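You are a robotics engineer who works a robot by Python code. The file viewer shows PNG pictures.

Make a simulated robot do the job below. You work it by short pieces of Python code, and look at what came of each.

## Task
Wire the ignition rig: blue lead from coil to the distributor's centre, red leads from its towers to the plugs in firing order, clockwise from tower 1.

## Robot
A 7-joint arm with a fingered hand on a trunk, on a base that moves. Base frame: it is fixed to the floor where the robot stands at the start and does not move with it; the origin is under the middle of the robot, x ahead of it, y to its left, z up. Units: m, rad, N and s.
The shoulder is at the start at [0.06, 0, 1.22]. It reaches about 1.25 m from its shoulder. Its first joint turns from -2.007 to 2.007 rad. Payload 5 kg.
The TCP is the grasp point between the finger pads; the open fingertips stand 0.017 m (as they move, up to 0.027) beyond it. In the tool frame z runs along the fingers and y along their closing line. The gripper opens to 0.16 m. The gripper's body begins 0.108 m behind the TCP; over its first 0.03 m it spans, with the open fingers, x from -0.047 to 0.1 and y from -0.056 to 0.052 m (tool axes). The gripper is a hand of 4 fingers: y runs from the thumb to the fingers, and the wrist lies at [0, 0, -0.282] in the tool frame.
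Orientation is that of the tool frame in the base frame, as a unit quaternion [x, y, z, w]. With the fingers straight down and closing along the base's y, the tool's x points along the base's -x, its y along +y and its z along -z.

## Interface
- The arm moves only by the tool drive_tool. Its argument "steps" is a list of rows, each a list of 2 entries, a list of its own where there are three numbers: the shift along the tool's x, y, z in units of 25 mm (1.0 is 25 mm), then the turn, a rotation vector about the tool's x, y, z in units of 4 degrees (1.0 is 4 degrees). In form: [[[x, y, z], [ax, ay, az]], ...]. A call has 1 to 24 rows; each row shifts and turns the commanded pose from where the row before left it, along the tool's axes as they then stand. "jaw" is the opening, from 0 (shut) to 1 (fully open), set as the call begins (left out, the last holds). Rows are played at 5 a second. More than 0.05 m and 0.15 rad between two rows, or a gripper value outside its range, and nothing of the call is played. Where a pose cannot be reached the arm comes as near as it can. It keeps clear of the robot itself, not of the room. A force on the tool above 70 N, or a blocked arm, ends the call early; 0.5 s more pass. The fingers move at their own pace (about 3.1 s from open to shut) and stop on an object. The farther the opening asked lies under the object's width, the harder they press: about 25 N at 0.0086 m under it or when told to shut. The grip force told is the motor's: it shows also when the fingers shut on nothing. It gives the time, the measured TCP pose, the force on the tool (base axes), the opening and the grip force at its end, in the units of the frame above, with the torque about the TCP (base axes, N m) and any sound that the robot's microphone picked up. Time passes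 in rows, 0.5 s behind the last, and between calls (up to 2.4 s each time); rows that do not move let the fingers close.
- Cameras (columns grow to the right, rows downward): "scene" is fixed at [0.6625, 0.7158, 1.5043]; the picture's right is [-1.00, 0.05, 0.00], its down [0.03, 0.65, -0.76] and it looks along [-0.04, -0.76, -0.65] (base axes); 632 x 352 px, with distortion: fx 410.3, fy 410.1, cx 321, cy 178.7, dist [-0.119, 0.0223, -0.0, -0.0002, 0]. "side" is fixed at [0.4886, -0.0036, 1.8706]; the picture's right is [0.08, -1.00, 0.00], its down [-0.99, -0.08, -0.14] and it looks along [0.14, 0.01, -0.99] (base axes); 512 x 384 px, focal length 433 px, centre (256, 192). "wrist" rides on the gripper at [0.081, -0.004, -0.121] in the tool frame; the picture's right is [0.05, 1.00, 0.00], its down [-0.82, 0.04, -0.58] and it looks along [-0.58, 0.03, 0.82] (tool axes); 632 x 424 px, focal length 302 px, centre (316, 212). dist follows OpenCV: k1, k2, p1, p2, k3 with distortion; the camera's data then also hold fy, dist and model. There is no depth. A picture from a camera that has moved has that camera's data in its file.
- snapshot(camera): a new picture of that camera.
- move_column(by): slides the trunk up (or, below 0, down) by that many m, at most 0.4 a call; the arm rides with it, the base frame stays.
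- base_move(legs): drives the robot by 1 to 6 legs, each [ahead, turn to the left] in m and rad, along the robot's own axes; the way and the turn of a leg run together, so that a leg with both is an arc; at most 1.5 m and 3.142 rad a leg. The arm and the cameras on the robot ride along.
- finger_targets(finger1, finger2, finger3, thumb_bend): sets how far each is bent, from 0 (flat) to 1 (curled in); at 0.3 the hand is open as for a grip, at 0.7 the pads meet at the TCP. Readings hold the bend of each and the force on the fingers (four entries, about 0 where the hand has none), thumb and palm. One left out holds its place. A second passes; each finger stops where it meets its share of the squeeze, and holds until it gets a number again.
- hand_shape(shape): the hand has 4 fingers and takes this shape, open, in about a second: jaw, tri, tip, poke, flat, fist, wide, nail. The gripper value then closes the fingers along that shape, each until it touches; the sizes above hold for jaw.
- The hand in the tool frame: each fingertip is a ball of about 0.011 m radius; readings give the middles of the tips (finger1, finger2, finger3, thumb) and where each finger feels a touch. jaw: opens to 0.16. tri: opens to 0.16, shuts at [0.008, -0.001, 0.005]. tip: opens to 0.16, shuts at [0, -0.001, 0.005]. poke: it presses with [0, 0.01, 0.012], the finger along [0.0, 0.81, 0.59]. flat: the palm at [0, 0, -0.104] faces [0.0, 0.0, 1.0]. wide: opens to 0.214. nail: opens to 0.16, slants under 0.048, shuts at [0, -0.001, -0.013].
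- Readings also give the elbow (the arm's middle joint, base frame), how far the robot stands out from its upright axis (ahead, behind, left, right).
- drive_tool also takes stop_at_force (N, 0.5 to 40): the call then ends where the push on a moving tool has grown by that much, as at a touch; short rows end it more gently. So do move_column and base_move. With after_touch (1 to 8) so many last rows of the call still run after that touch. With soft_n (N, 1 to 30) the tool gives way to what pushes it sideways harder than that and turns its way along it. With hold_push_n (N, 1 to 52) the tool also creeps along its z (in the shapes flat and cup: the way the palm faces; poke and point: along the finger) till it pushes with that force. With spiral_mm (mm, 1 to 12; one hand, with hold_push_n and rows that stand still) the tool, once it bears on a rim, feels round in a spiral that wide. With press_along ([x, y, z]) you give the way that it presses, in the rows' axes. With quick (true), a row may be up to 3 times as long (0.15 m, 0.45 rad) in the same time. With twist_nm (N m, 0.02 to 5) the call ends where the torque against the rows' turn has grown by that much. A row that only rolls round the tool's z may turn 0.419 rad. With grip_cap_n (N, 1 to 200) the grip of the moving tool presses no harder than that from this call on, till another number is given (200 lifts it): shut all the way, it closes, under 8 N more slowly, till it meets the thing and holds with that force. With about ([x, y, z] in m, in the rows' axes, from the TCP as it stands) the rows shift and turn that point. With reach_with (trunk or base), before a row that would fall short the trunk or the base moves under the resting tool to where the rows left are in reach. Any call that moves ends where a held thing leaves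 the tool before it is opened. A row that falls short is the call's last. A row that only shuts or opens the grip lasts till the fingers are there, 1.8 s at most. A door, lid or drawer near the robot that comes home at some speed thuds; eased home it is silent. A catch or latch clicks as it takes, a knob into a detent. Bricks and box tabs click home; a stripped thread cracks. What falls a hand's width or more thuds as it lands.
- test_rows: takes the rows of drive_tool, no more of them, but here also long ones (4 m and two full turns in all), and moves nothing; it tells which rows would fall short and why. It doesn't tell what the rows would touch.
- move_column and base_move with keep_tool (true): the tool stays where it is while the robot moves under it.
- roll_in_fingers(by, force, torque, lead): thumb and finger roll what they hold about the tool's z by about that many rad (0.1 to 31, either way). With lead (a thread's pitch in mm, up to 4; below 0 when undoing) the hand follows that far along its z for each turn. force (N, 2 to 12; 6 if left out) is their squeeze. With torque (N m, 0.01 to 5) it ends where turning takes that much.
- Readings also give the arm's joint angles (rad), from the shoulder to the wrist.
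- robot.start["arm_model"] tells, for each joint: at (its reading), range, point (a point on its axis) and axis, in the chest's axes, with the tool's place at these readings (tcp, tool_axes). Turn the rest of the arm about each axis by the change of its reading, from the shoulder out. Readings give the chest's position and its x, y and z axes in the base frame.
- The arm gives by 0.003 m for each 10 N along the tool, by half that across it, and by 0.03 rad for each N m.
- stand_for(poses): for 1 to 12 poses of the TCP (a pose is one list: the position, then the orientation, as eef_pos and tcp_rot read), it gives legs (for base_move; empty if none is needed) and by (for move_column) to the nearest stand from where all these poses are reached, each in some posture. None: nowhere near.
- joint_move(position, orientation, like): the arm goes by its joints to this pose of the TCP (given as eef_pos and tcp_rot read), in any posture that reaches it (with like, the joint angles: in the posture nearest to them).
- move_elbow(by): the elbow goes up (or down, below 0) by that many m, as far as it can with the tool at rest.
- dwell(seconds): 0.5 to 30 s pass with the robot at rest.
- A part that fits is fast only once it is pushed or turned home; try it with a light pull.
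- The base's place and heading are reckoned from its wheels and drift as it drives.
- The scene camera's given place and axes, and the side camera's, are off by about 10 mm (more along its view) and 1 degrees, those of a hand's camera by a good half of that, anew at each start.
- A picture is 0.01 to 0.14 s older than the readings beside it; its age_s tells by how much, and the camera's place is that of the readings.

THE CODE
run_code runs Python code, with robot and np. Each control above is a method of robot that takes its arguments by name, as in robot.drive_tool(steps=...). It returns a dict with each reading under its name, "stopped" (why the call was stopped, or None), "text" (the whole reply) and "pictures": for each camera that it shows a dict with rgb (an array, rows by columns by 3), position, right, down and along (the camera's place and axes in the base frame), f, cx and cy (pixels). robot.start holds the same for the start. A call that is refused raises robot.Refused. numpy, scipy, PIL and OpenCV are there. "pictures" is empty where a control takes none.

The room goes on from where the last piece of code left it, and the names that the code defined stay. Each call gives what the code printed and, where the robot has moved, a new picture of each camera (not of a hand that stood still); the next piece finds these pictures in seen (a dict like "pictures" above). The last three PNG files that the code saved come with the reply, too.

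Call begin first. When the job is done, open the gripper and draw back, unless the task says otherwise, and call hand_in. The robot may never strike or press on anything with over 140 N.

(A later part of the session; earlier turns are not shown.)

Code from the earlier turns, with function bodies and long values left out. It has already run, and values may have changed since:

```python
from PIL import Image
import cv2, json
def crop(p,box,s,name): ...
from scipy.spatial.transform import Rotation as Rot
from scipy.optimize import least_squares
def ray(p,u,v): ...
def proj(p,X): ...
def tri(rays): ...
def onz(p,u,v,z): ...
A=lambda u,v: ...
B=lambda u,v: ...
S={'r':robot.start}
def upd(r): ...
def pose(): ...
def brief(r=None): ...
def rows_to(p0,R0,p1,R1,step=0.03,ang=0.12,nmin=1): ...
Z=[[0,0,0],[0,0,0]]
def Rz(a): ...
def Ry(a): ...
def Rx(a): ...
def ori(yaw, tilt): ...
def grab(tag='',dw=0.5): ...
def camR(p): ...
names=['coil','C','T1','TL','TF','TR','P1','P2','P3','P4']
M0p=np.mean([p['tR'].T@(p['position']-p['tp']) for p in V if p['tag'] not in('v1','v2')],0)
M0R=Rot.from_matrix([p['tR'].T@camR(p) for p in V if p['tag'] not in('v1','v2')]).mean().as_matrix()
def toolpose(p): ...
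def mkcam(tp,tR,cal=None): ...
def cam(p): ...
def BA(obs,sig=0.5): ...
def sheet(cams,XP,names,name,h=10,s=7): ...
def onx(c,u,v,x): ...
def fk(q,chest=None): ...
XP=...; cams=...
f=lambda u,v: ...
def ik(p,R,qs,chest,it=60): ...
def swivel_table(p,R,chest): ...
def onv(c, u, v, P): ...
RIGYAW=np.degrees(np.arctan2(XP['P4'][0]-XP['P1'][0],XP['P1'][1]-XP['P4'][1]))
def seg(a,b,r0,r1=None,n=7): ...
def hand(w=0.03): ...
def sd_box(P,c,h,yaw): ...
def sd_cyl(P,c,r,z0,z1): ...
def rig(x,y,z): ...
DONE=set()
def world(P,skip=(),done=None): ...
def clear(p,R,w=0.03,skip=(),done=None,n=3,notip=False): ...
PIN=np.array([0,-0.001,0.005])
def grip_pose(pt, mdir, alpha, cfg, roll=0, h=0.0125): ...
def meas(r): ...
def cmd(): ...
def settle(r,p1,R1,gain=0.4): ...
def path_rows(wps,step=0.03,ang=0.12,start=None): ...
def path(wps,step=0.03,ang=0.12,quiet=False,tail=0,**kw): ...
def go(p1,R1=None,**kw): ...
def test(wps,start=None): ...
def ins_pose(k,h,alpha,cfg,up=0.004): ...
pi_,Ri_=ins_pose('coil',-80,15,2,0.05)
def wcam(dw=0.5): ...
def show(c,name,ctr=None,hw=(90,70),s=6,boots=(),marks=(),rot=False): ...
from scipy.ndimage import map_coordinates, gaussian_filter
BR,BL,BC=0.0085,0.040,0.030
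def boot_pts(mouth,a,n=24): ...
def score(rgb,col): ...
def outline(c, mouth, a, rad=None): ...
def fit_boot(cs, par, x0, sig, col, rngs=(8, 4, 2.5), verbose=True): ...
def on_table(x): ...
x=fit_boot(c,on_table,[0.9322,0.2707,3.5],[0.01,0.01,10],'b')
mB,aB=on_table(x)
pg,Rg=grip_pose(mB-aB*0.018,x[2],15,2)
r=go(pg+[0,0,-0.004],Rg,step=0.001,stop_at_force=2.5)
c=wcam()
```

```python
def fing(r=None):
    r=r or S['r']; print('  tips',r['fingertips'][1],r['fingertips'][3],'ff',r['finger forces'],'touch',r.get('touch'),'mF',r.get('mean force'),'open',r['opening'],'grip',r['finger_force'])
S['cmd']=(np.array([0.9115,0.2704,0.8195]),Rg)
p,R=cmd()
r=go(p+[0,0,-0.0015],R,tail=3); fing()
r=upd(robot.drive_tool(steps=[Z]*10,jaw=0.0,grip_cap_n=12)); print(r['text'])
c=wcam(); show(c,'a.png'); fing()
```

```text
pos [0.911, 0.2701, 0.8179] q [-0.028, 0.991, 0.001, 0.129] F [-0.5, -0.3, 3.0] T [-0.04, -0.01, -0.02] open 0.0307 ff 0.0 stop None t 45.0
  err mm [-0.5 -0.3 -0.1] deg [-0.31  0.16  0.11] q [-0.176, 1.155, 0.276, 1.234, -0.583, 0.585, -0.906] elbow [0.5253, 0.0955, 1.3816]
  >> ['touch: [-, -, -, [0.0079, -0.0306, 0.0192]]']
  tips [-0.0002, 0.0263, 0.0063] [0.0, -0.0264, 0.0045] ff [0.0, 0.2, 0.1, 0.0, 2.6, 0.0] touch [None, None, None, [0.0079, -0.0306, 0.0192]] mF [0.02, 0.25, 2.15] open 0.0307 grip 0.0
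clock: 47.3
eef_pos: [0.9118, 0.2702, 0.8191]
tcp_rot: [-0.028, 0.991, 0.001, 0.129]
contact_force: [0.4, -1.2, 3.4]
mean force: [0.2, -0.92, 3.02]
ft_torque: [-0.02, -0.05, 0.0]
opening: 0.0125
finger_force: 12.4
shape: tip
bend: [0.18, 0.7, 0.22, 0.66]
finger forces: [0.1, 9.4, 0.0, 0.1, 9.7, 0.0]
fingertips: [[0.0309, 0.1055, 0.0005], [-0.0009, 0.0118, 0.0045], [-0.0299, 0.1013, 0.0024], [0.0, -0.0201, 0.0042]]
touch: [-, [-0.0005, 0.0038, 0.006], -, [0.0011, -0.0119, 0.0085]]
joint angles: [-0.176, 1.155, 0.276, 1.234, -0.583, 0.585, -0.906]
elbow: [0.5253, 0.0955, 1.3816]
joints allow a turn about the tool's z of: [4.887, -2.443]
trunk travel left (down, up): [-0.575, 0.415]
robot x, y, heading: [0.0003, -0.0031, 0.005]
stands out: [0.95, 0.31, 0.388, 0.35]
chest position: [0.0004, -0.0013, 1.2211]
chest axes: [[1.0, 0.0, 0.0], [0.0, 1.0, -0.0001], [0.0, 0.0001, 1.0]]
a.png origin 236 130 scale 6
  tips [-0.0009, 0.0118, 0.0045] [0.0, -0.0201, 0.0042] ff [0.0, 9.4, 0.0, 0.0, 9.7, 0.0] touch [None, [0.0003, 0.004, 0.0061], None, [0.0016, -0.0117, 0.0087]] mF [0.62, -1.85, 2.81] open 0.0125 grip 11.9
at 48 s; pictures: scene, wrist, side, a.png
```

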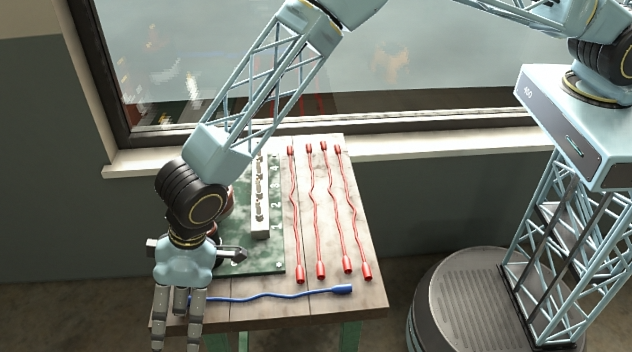

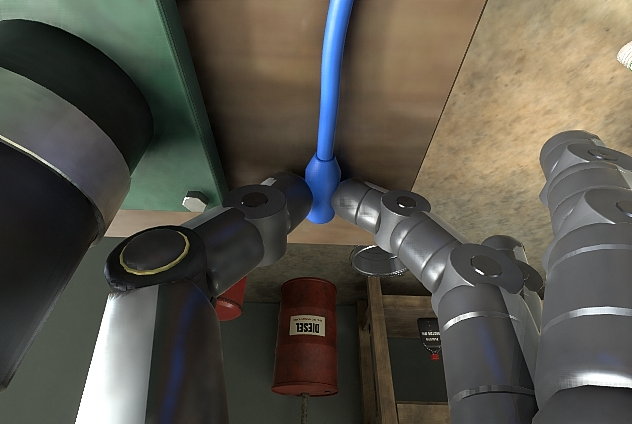

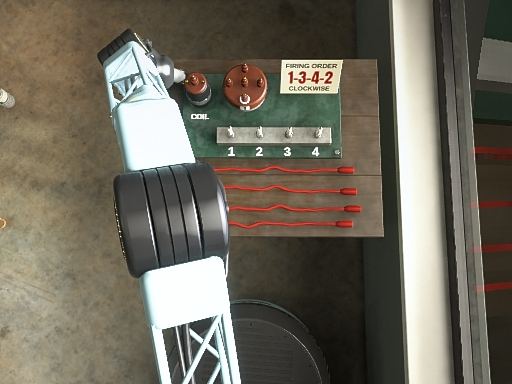

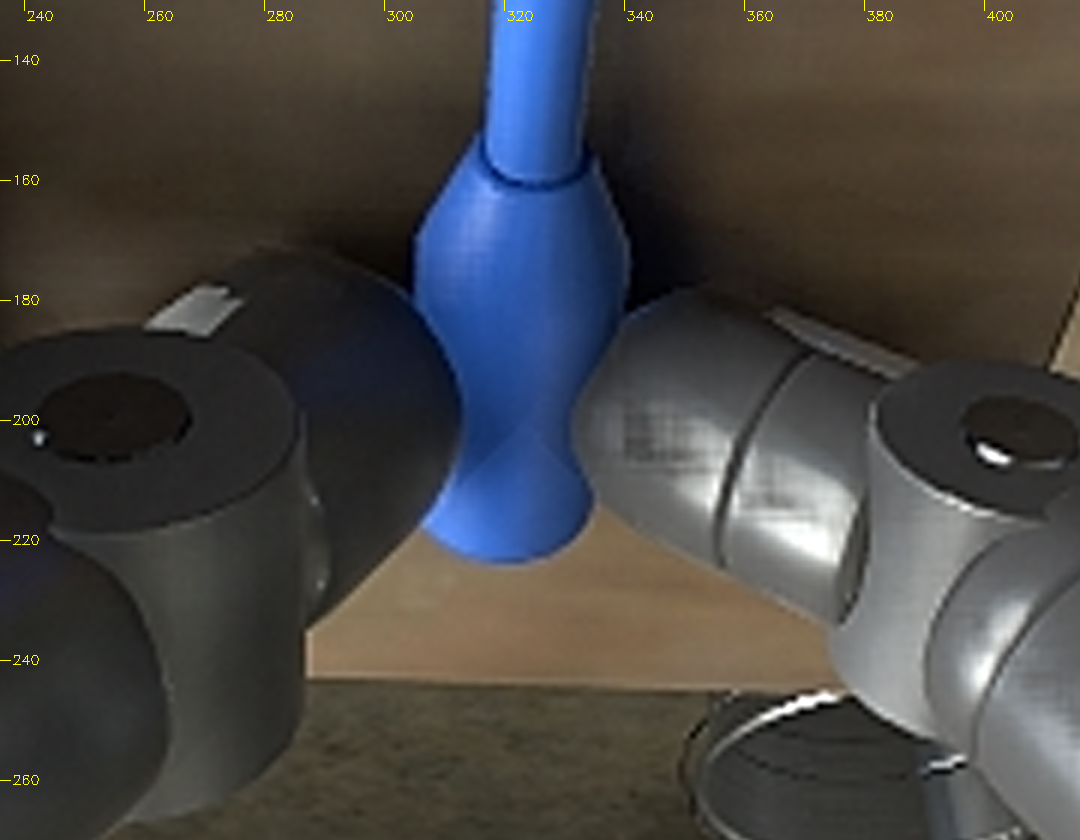

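```python
def in_hand(x):
    # x: axis offset along n (perp, in tool xz), y, pinch-to-mouth length, alpha(deg), side angle(deg); S['cfg'] gives the side
    sg=-1 if S['cfg']==2 else 1; al=np.radians(x[3])
    a=np.array([sg*np.cos(al),0,np.sin(al)]); n=np.array([-sg*np.sin(al),0,np.cos(al)])
    a2=a*np.cos(np.radians(x[4]))+np.array([0,1.,0])*np.sin(np.radians(x[4]))
    return np.array([0,x[1],0.005])+n*x[0]+a2*x[2],a2
def toolcam(c):
    t=mkcam(np.zeros(3),np.eye(3)); t['rgb']=c['rgb']; return t
S['cfg']=2
p,R=cmd()
r=go(p+[0,0,0.015],R,step=0.004,tail=3); fing()
c=wcam(); show(c,'a.png')
r=upd(robot.drive_tool(steps=[Z]*8,jaw=0.0,grip_cap_n=22)); fing(); print(r['bend'],r['fingertips'])
r=go(p+[-0.005,0.005,0.035],R,step=0.006,tail=3); fing()
c=wcam(); show(toolcam(c),'b.png',boots=[in_hand([0.006,-0.004,0.018,15,0])])
```

```text
pos [0.9122, 0.2706, 0.8319] q [-0.028, 0.991, 0.002, 0.129] F [0.1, 0.4, 0.4] T [-0.01, -0.03, 0.02] open 0.0002 ff 0.0 stop stopped in row 6: the held thing left the tool; the commanded pose is now the measured one t 49.4
  err mm [ 0.7  0.2 -1.1] deg [-0.2   0.16  0.13] q [-0.173, 1.136, 0.283, 1.241, -0.578, 0.595, -0.911] elbow [0.5197, 0.0892, 1.3935]
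  >> ['stopped in row 6: the held thing left the tool; the commanded pose is now the measured one']
  tips [-0.0006, 0.0071, 0.006] [0.0001, -0.0139, 0.0038] ff [0.1, 0.0, 0.1, 0.0, 0.0, 0.0] touch None mF [-0.25, 0.99, 0.04] open 0.0002 grip 0.0
a.png origin 236 130 scale 6
  tips [-0.0009, 0.0061, 0.0066] [0.0004, -0.0104, 0.0029] ff [0.0, 0.1, 0.0, 0.0, 0.0, 0.1] touch None mF [-0.12, 0.0, 0.03] open 0.0002 grip 21.9
[0.28, 0.72, 0.27, 0.71] [[0.0291, 0.0943, 0.0042], [-0.0009, 0.0061, 0.0066], [-0.03, 0.0942, 0.0041], [0.0004, -0.0104, 0.0029]]
pos [0.905, 0.2764, 0.8539] q [-0.028, 0.991, 0.002, 0.129] F [0.2, -0.9, -0.4] T [-0.01, -0.03, -0.02] open 0.0002 ff 22.4 stop None t 53.1
  err mm [-1.5  1.   0.9] deg [-0.2   0.16  0.13] q [-0.176, 1.101, 0.286, 1.267, -0.572, 0.607, -0.904] elbow [0.5196, 0.0941, 1.412]
  tips [-0.0009, 0.0061, 0.0066] [0.0004, -0.0104, 0.0029] ff [0.0, 0.0, 0.0, 0.1, 0.0, 0.0] touch None mF [-0.3, -0.13, -0.12] open 0.0002 grip 22.4
b.png origin 236 130 scale 6
at 54 s; pictures: scene, wrist, side, a.png, b.png
```

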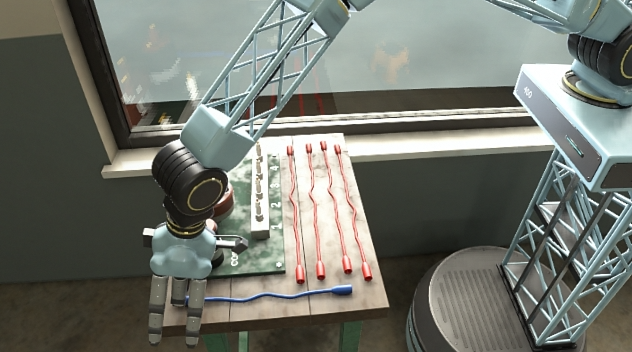

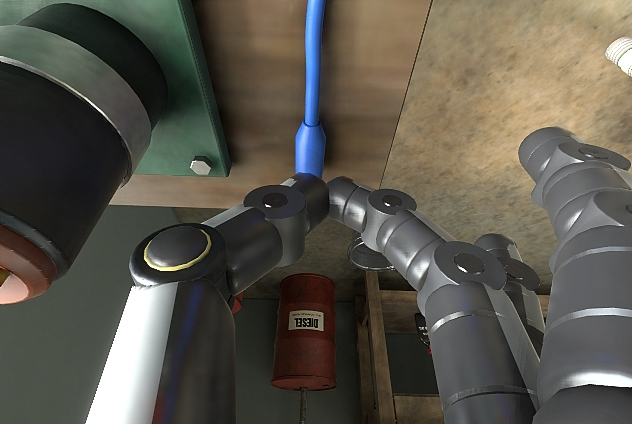

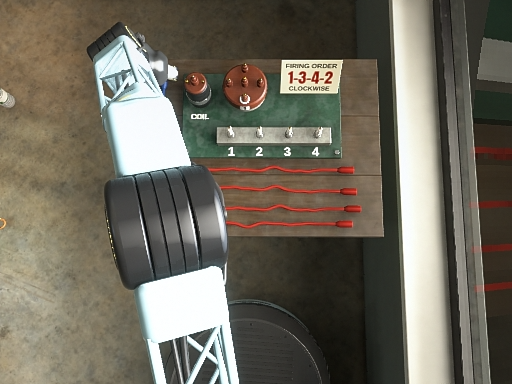

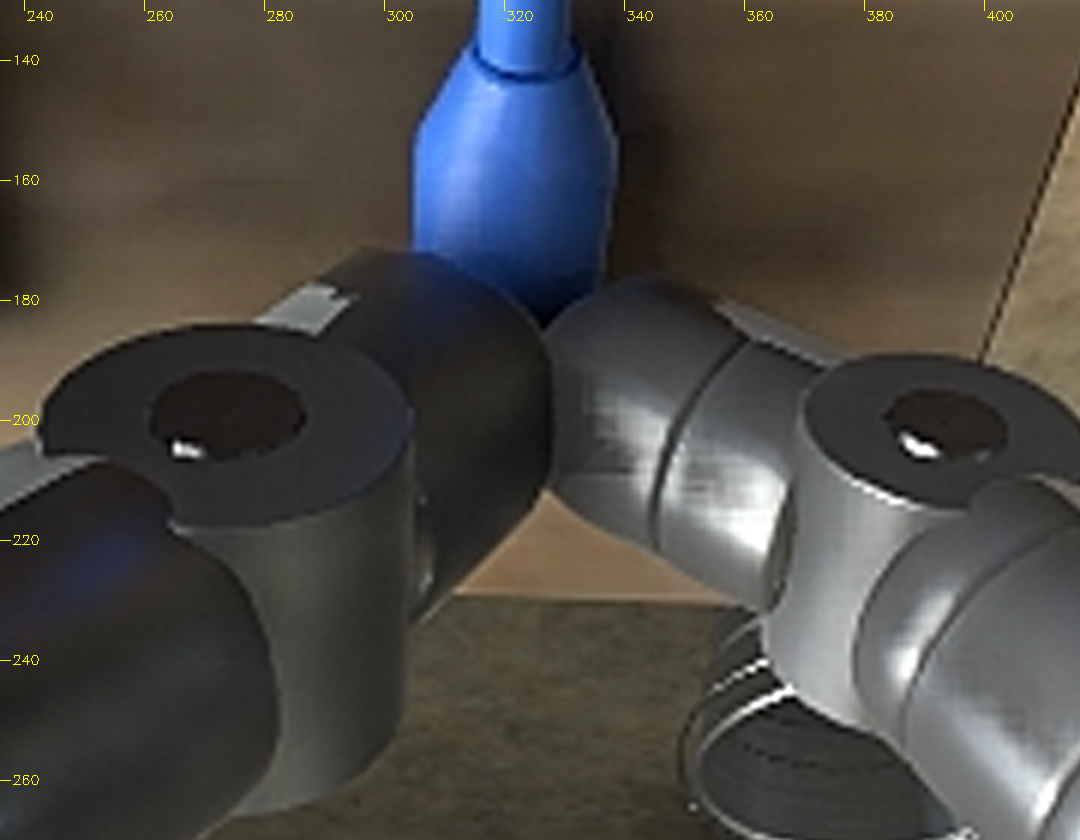

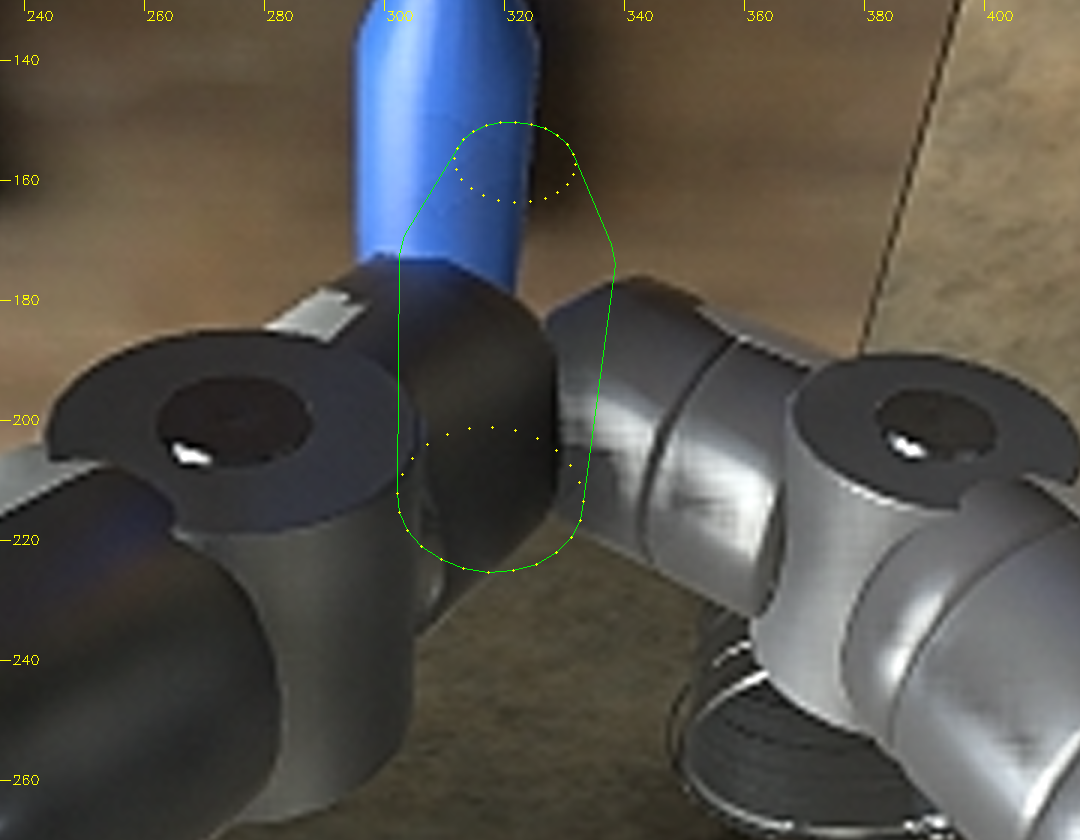

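```python
go([0.88,0.30,0.98],Rg,jaw=0.04/0.16)
go([0.70,0.36,1.10],ori(90,-40))
def scn(name,X=None,hw=(70,55),s=8,camera='scene'):
    a=robot.snapshot(camera=camera)['pictures'][camera]
    u,v=proj(a,cmd()[0] if X is None else X)
    im=Image.fromarray(a['rgb']).crop((int(u-hw[0]),int(v-hw[1]),int(u+hw[0]),int(v+hw[1]))); im=im.resize((im.width*s,im.height*s),Image.BICUBIC)
    if name: im.save(name)
    return np.array(im)
ims=[];wi=[]
for sh,w in (('nail',0.03),('nail',0.015),('tip',0.015),('jaw',0.015)):
    if S['r']['shape']!=sh: upd(robot.hand_shape(shape=sh))
    upd(robot.drive_tool(steps=[Z]*12,jaw=w/0.16,grip_cap_n=200)); r=upd(robot.dwell(seconds=1.0))
    print(sh,w,r['opening'],r['bend'],r['fingertips'])
    ims.append(scn(None,cmd()[0]+[0,0,0.02],hw=(70,50),s=5))
    wi.append(cv2.resize(wcam(0)['rgb'][150:310,210:440],None,fx=3,fy=3,interpolation=cv2.INTER_CUBIC))
def grid(ims,name): Image.fromarray(np.concatenate([np.concatenate(ims[i:i+2],1) for i in range(0,len(ims),2)],0)).save(name)
grid(ims,'a.png'); grid(wi,'b.png')
```

```text
pos [0.8791, 0.2989, 0.9798] q [-0.028, 0.991, 0.003, 0.132] F [0.0, -0.7, 0.6] T [0.05, -0.03, 0.02] open 0.0396 ff 0.1 stop None t 55.1
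  err mm [-0.9 -1.1 -0.2] deg [-0.07 -0.18  0.14] q [-0.182, 0.909, 0.326, 1.354, -0.527, 0.71, -0.901] elbow [0.4706, 0.0898, 1.4942]
pos [0.7002, 0.3608, 1.0999] q [-0.664, 0.665, -0.242, -0.242] F [-0.4, -0.5, -0.7] T [0.01, 0.01, 0.04] open 0.0396 ff 0.1 stop None t 58.5
  err mm [ 0.2  0.8 -0.1] deg [-0.02 -0.03 -0.08] q [-0.449, 0.937, 0.48, 1.19, -0.815, 1.7, -2.126] elbow [0.4329, 0.206, 1.4894]
nail 0.03 0.031 [0.02, 0.67, 0.01, 0.53] [[0.03, 0.1247, -0.0152], [0.0, 0.0259, -0.0108], [-0.03, 0.1248, -0.015], [-0.0003, -0.028, -0.0145]]
nail 0.015 0.0153 [0.01, 0.72, 0.01, 0.57] [[0.0296, 0.1249, -0.0155], [-0.0001, 0.018, -0.0118], [-0.03, 0.1248, -0.015], [0.0, -0.0201, -0.0137]]
tip 0.015 0.0142 [0.01, 0.66, 0.02, 0.67] [[0.0296, 0.1249, -0.0155], [-0.0005, 0.018, 0.006], [-0.0304, 0.1238, -0.0143], [0.0004, -0.0198, 0.0043]]
jaw 0.015 0.0147 [0.66, 0.66, 0.66, 0.66] [[0.03, 0.0179, 0.0065], [0.001, 0.0174, 0.0061], [-0.0305, 0.0169, 0.007], [0.0003, -0.0202, 0.0033]]
at 84 s; pictures: scene, wrist, side, a.png, b.png
```

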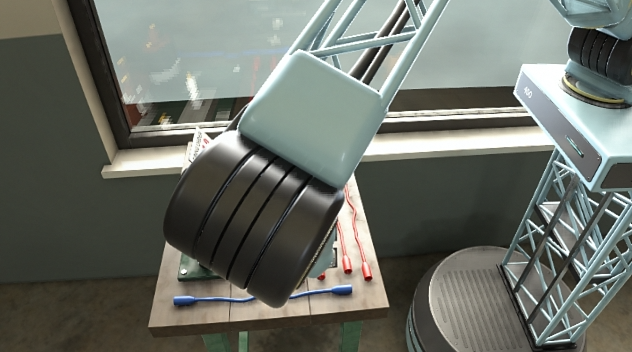

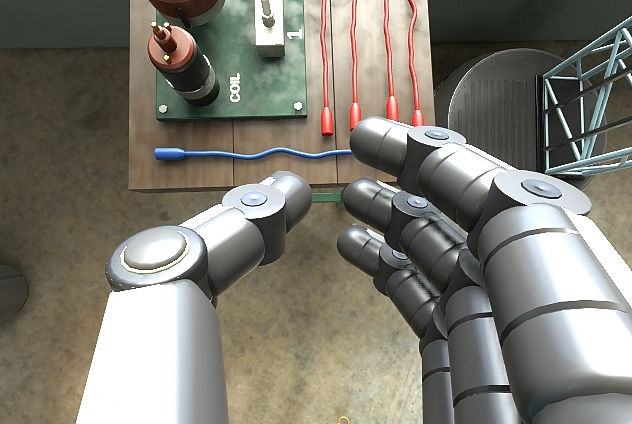

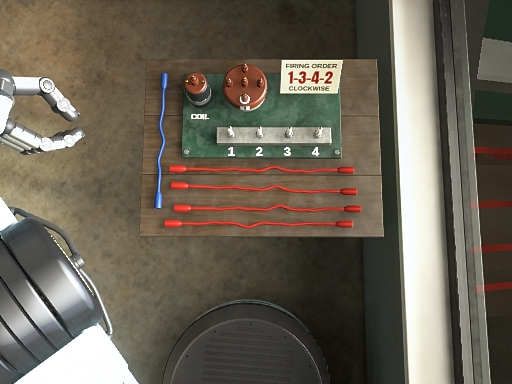

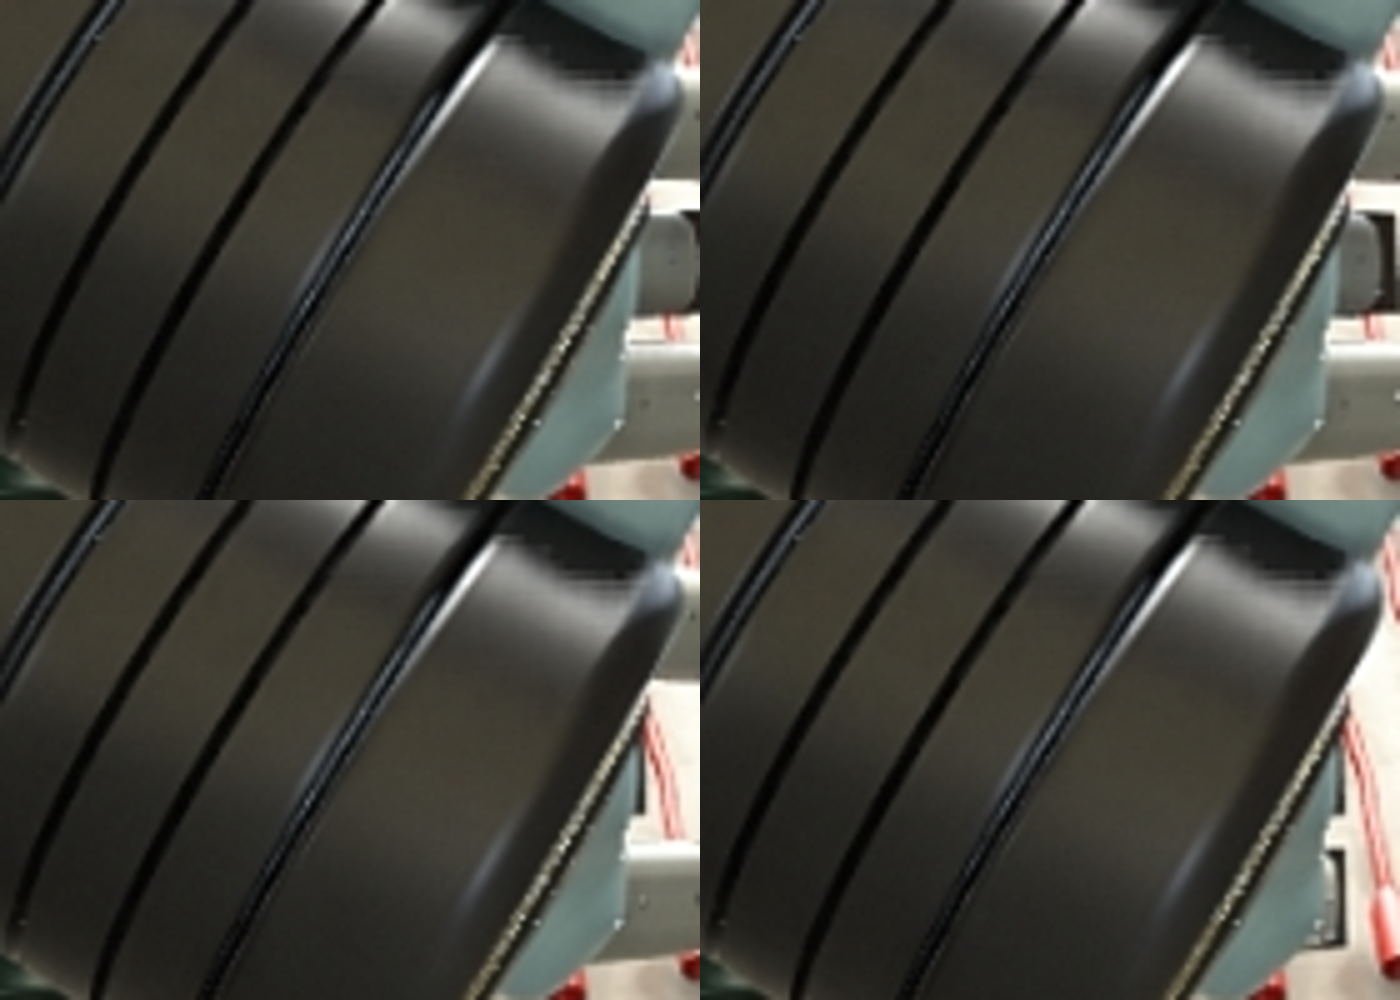

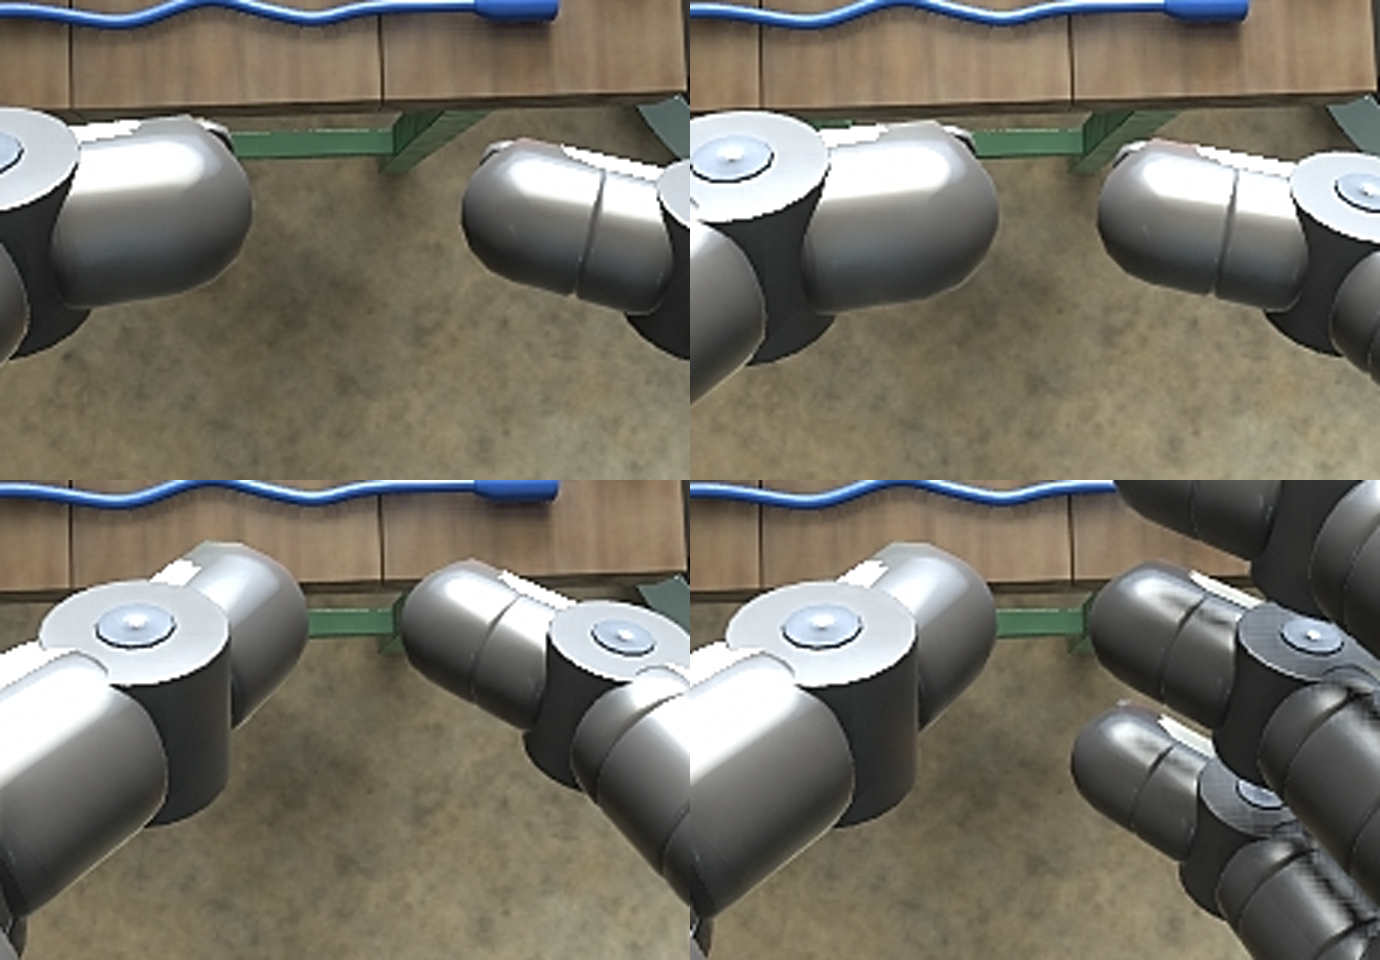

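```python
upd(robot.drive_tool(steps=[Z]*4,jaw=0.04/0.16))
upd(robot.hand_shape(shape='nail'))
go([0.68,0.36,1.20],ori(90,20),jaw=0.026/0.16); r=upd(robot.dwell(seconds=2)); print(r['opening'],r['fingertips'])
scn('a.png',cmd()[0]+[0,0,0.03],hw=(100,70),s=6)
c=wcam(); Image.fromarray(c['rgb']).resize((1264,848),Image.BICUBIC).save('b.png')
```

```text
pos [0.6796, 0.3603, 1.2003] q [-0.695, 0.698, 0.124, 0.123] F [0.2, -1.6, 0.0] T [-0.01, -0.01, 0.01] open 0.0405 ff 0.1 stop None t 88.9
  err mm [-0.4  0.3  0.3] deg [ 0.11  0.12 -0.23] q [0.271, 0.627, 0.976, 1.648, -0.265, 0.923, -2.442] elbow [0.3725, -0.0488, 1.6102]
0.0256 [[0.0301, 0.1252, -0.0144], [-0.0001, 0.024, -0.0119], [-0.0305, 0.1246, -0.0153], [0.0002, -0.0258, -0.0142]]
at 91 s; pictures: scene, wrist, side, a.png, b.png
```

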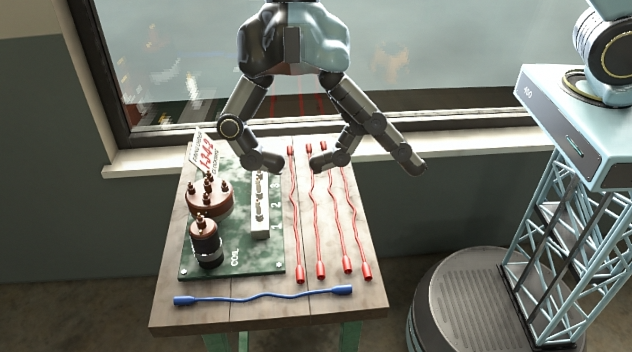

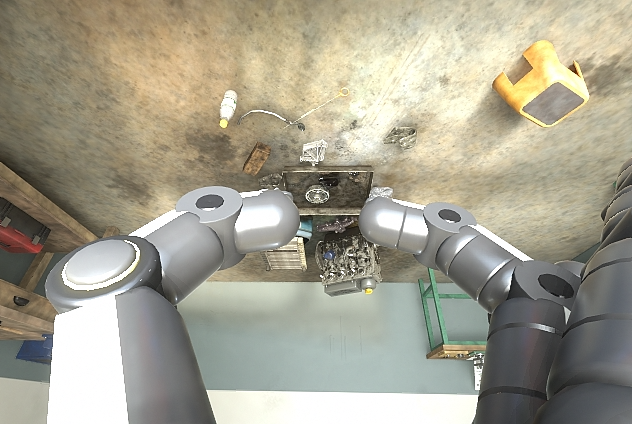

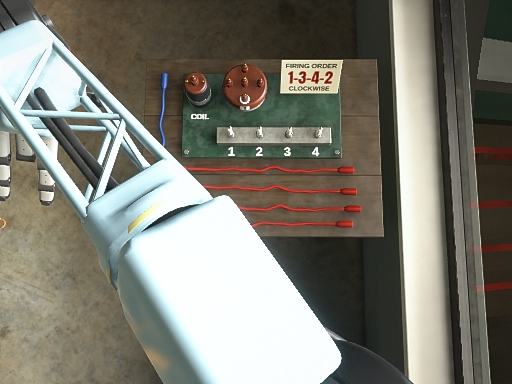

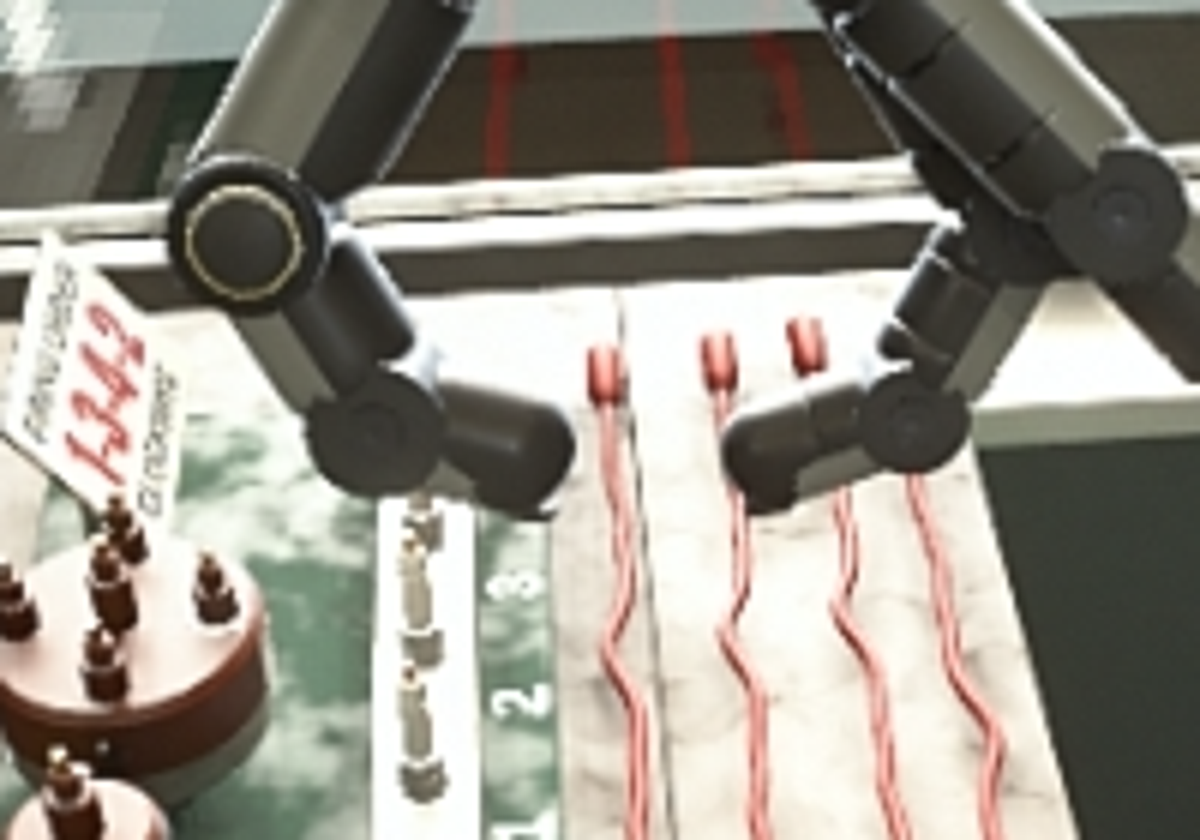

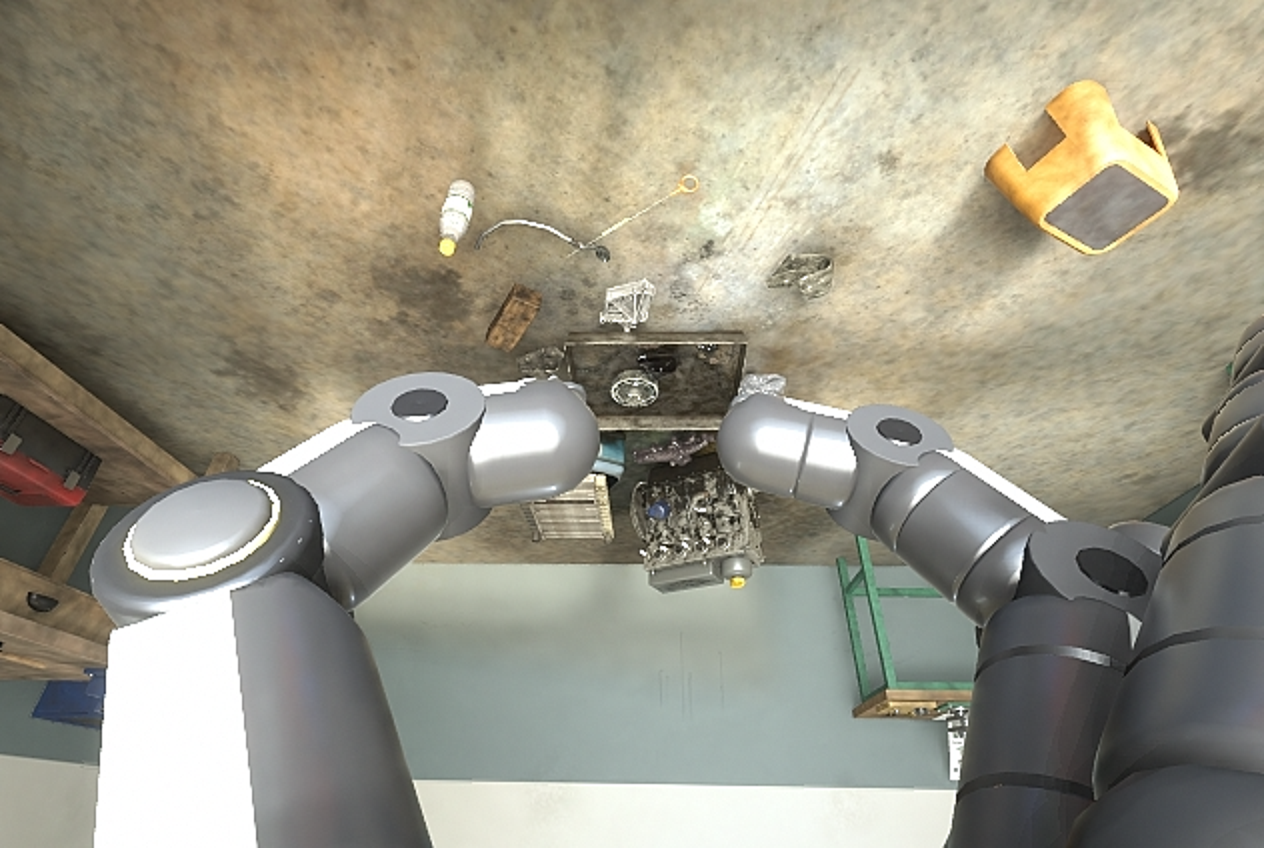

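```python
ct=mkcam(np.zeros(3),np.eye(3))
for k,uv,x in [('f_dist',(449,216),0.011),('f_mid',(556,286),0.012),('t_dist',(209,202),0.013),('t_mid',(100,265),0.016)]:
    print(k,onx(ct,*uv,x))
upd(robot.hand_shape(shape='tip'))
def grip_pose(pt,mdir,alpha,cfg,roll=0,zc=None):
    # zc: height of the pinch centre; None: nails just on the table
    R=ori(mdir,alpha) if cfg==2 else ori(mdir+180,-alpha)
    ax=np.cross(R[:,1],[0,0,1.])
    R=Rot.from_rotvec(ax*np.radians(roll)).as_matrix()@R
    p=np.r_[pt[:2],0]-R@PIN
    if zc is None:
        N=np.array([[.0076,-.028,.0193],[-.0076,-.028,.0193],[.0065,.026,.019],[-.0065,.026,.019]])
        p[2]=0.8-(N@R.T)[:,2].min()-0.001
    else: p[2]+=zc
    return p,R
pg,Rg=grip_pose(mB-aB*0.025,3,0,2)
path([([0.80,0.32,1.08],ori(20,0)),([0.89,0.285,0.97],Rg),(pg+[0,0.003,0.04],Rg)],jaw=0.030/0.16)
c=wcam(); x=fit_boot(c,on_table,[0.931,0.269,3],[0.01,0.01,10],'b'); mB,aB=on_table(x)
show(c,'a.png',ctr=proj(c,mB-aB*.02),boots=[(mB,aB)])
```

```text
f_dist [ 0.011   0.0482 -0.0197]
f_mid [ 0.012   0.0686 -0.0557]
t_dist [ 0.013  -0.0485 -0.0194]
t_mid [ 0.016  -0.0681 -0.0574]
pos [0.9062, 0.2734, 0.8564] q [-0.027, 1.0, -0.002, -0.003] F [0.4, -0.6, -0.4] T [0.0, -0.05, 0.02] open 0.0308 ff 0.0 stop None t 96.8
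  err mm [ 0.   0.3 -1.9] deg [-0.24  0.34  0.09] q [-0.185, 1.227, 0.291, 0.944, -0.326, 1.016, -1.159] elbow [0.5329, 0.1029, 1.3516]
fit [0.9294 0.2671 1.8807] n 32 med px 0.17
a.png origin 224 93 scale 6
at 97 s; pictures: scene, wrist, side, a.png
```

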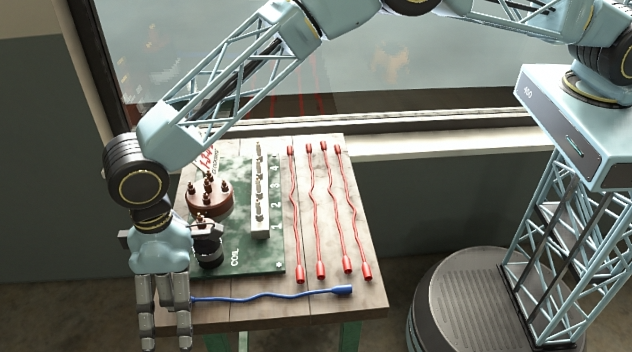

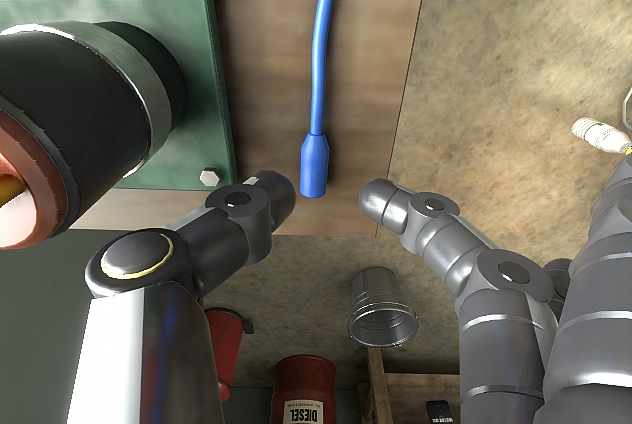

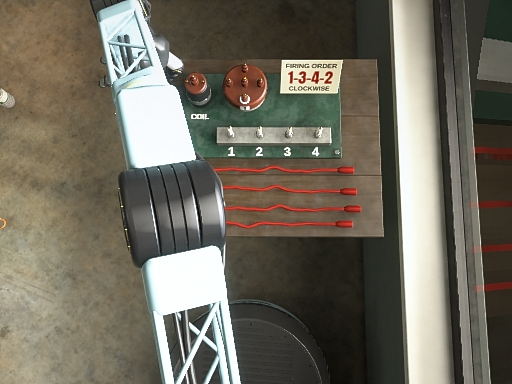

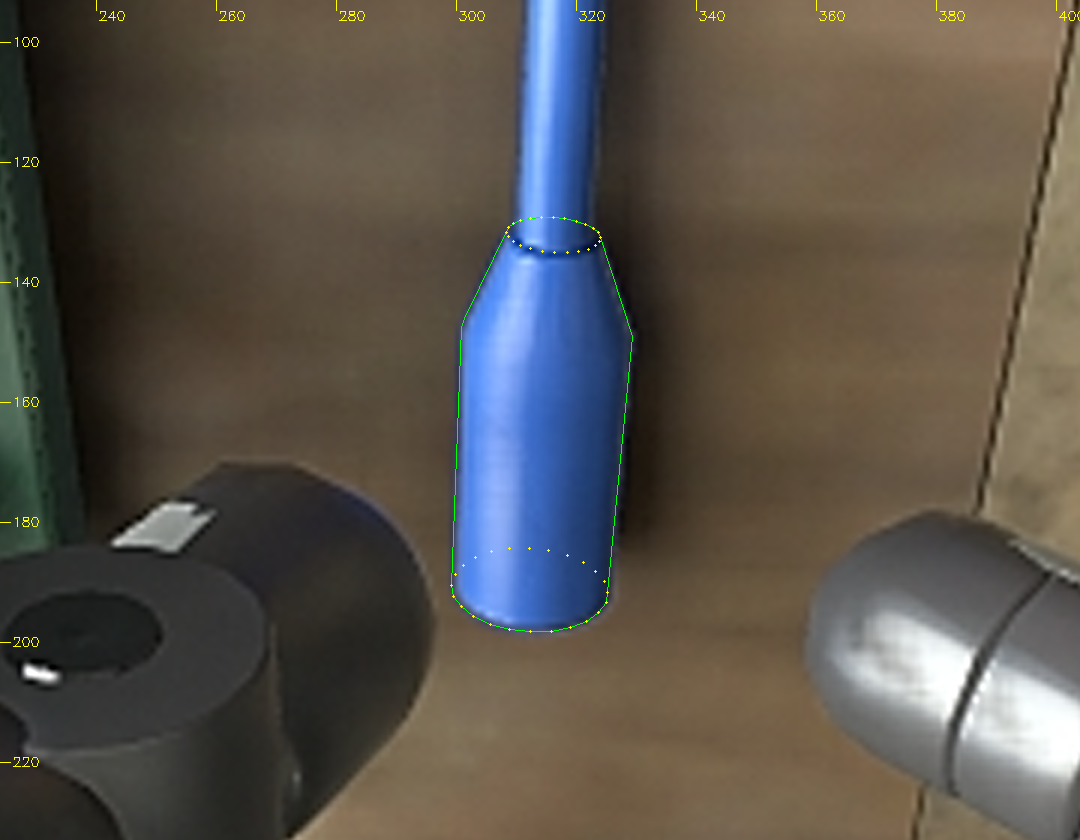

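```python
pg,Rg=grip_pose(mB-aB*0.023,x[2],0,2); print(pg,clear(pg,Rg,notip=True))
go(pg+[0,0,0.005],Rg)
r=go(pg+[0,0,-0.005],Rg,step=0.001,stop_at_force=3); fing()
z0=cmd()[0][2]; S['cmd']=(np.r_[pg[:2],z0],Rg)
r=upd(robot.drive_tool(steps=[Z]*12,jaw=0.0,grip_cap_n=3)); fing(); 
c=wcam(); fing(); show(c,'a.png')
r=go(np.r_[pg[:2],z0+0.006],Rg,step=0.001,tail=3); fing()
c=wcam(1.0); fing(); show(c,'b.png')
```

```text
[0.9064 0.2674 0.8183] [(5.5, 'thumb', 'coilb'), (11.0, 'ttip', 'board'), (13.8, 'thumb', 'board')]
pos [0.9072, 0.2693, 0.8232] q [-0.016, 1.0, 0.002, 0.002] F [0.1, -0.2, 0.2] T [-0.02, -0.01, 0.0] open 0.0308 ff 0.1 stop None t 98.3
  err mm [ 0.8  1.9 -0.1] deg [ 0.23 -0.23 -0.05] q [-0.183, 1.265, 0.283, 0.941, -0.328, 0.969, -1.145] elbow [0.5385, 0.1011, 1.331]
pos [0.9077, 0.2672, 0.8185] q [-0.016, 1.0, 0.001, 0.002] F [-1.0, -0.3, 1.6] T [-0.05, -0.03, 0.02] open 0.031 ff 0.1 stop stopped in row 8: the force on the tool changed by as much as was asked; the commanded pose now lies on the row's line, as far along as the tool got t 100.5
  err mm [ 1.3 -0.2  5.2] deg [ 0.12 -0.23 -0.05] q [-0.183, 1.271, 0.281, 0.941, -0.33, 0.965, -1.145] elbow [0.5365, 0.1023, 1.3298]
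  >> ['touch: [-, -, -, [0.004, -0.031, 0.0194]]', "stopped in row 8: the force on the tool changed by as much as was asked; the commanded pose now lies on the row's line, as far along as the tool got"]
  tips [-0.0002, 0.0267, 0.0059] [0.0001, -0.0272, 0.0037] ff [0.0, 0.0, 0.1, 0.0, 1.1, 0.0] touch [None, None, None, [0.004, -0.031, 0.0194]] mF None open 0.031 grip 0.1
  tips [0.0003, 0.0165, 0.005] [-0.0001, -0.018, 0.0042] ff [0.0, 3.1, 0.0, 0.0, 4.1, 0.0] touch [None, [0.0, 0.0089, 0.0085], None, [0.0015, -0.0107, 0.0103]] mF [0.04, -0.36, 1.29] open 0.0115 grip 2.2
  tips [0.0003, 0.0165, 0.005] [-0.0001, -0.018, 0.0042] ff [0.0, 3.0, 0.1, 0.1, 4.1, 0.0] touch [None, [0.0003, 0.0084, 0.0082], None, [0.0014, -0.0104, 0.0095]] mF [0.27, -0.59, 1.44] open 0.0115 grip 3.0
a.png origin 236 130 scale 6
pos [0.9071, 0.2673, 0.8256] q [-0.016, 1.0, 0.001, 0.002] F [-0.3, -0.8, -0.4] T [0.01, 0.01, 0.0] open 0.0114 ff 2.9 stop None t 106.4
  err mm [ 0.7 -0.1  1.1] deg [ 0.12 -0.23 -0.05] q [-0.183, 1.26, 0.281, 0.948, -0.328, 0.967, -1.143] elbow [0.5412, 0.1011, 1.3344]
  >> ['touch: [-, [-0.0001, 0.0083, 0.0077], -, [0.0002, -0.0081, 0.0084]]']
  tips [0.0003, 0.0165, 0.005] [-0.0001, -0.018, 0.0042] ff [0.0, 3.0, 0.0, 0.0, 3.0, 0.0] touch [None, [-0.0001, 0.0083, 0.0077], None, [0.0002, -0.0081, 0.0084]] mF [0.14, 0.34, -0.28] open 0.0114 grip 2.9
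  tips [0.0003, 0.0165, 0.005] [-0.0001, -0.018, 0.0042] ff [0.0, 3.1, 0.0, 0.0, 3.0, 0.1] touch [None, [0.0002, 0.0085, 0.0085], None, [0.0001, -0.0078, 0.0091]] mF [0.05, 0.16, 0.24] open 0.0114 grip 2.7
b.png origin 236 130 scale 6
at 107 s; pictures: scene, wrist, side, a.png, b.png
```

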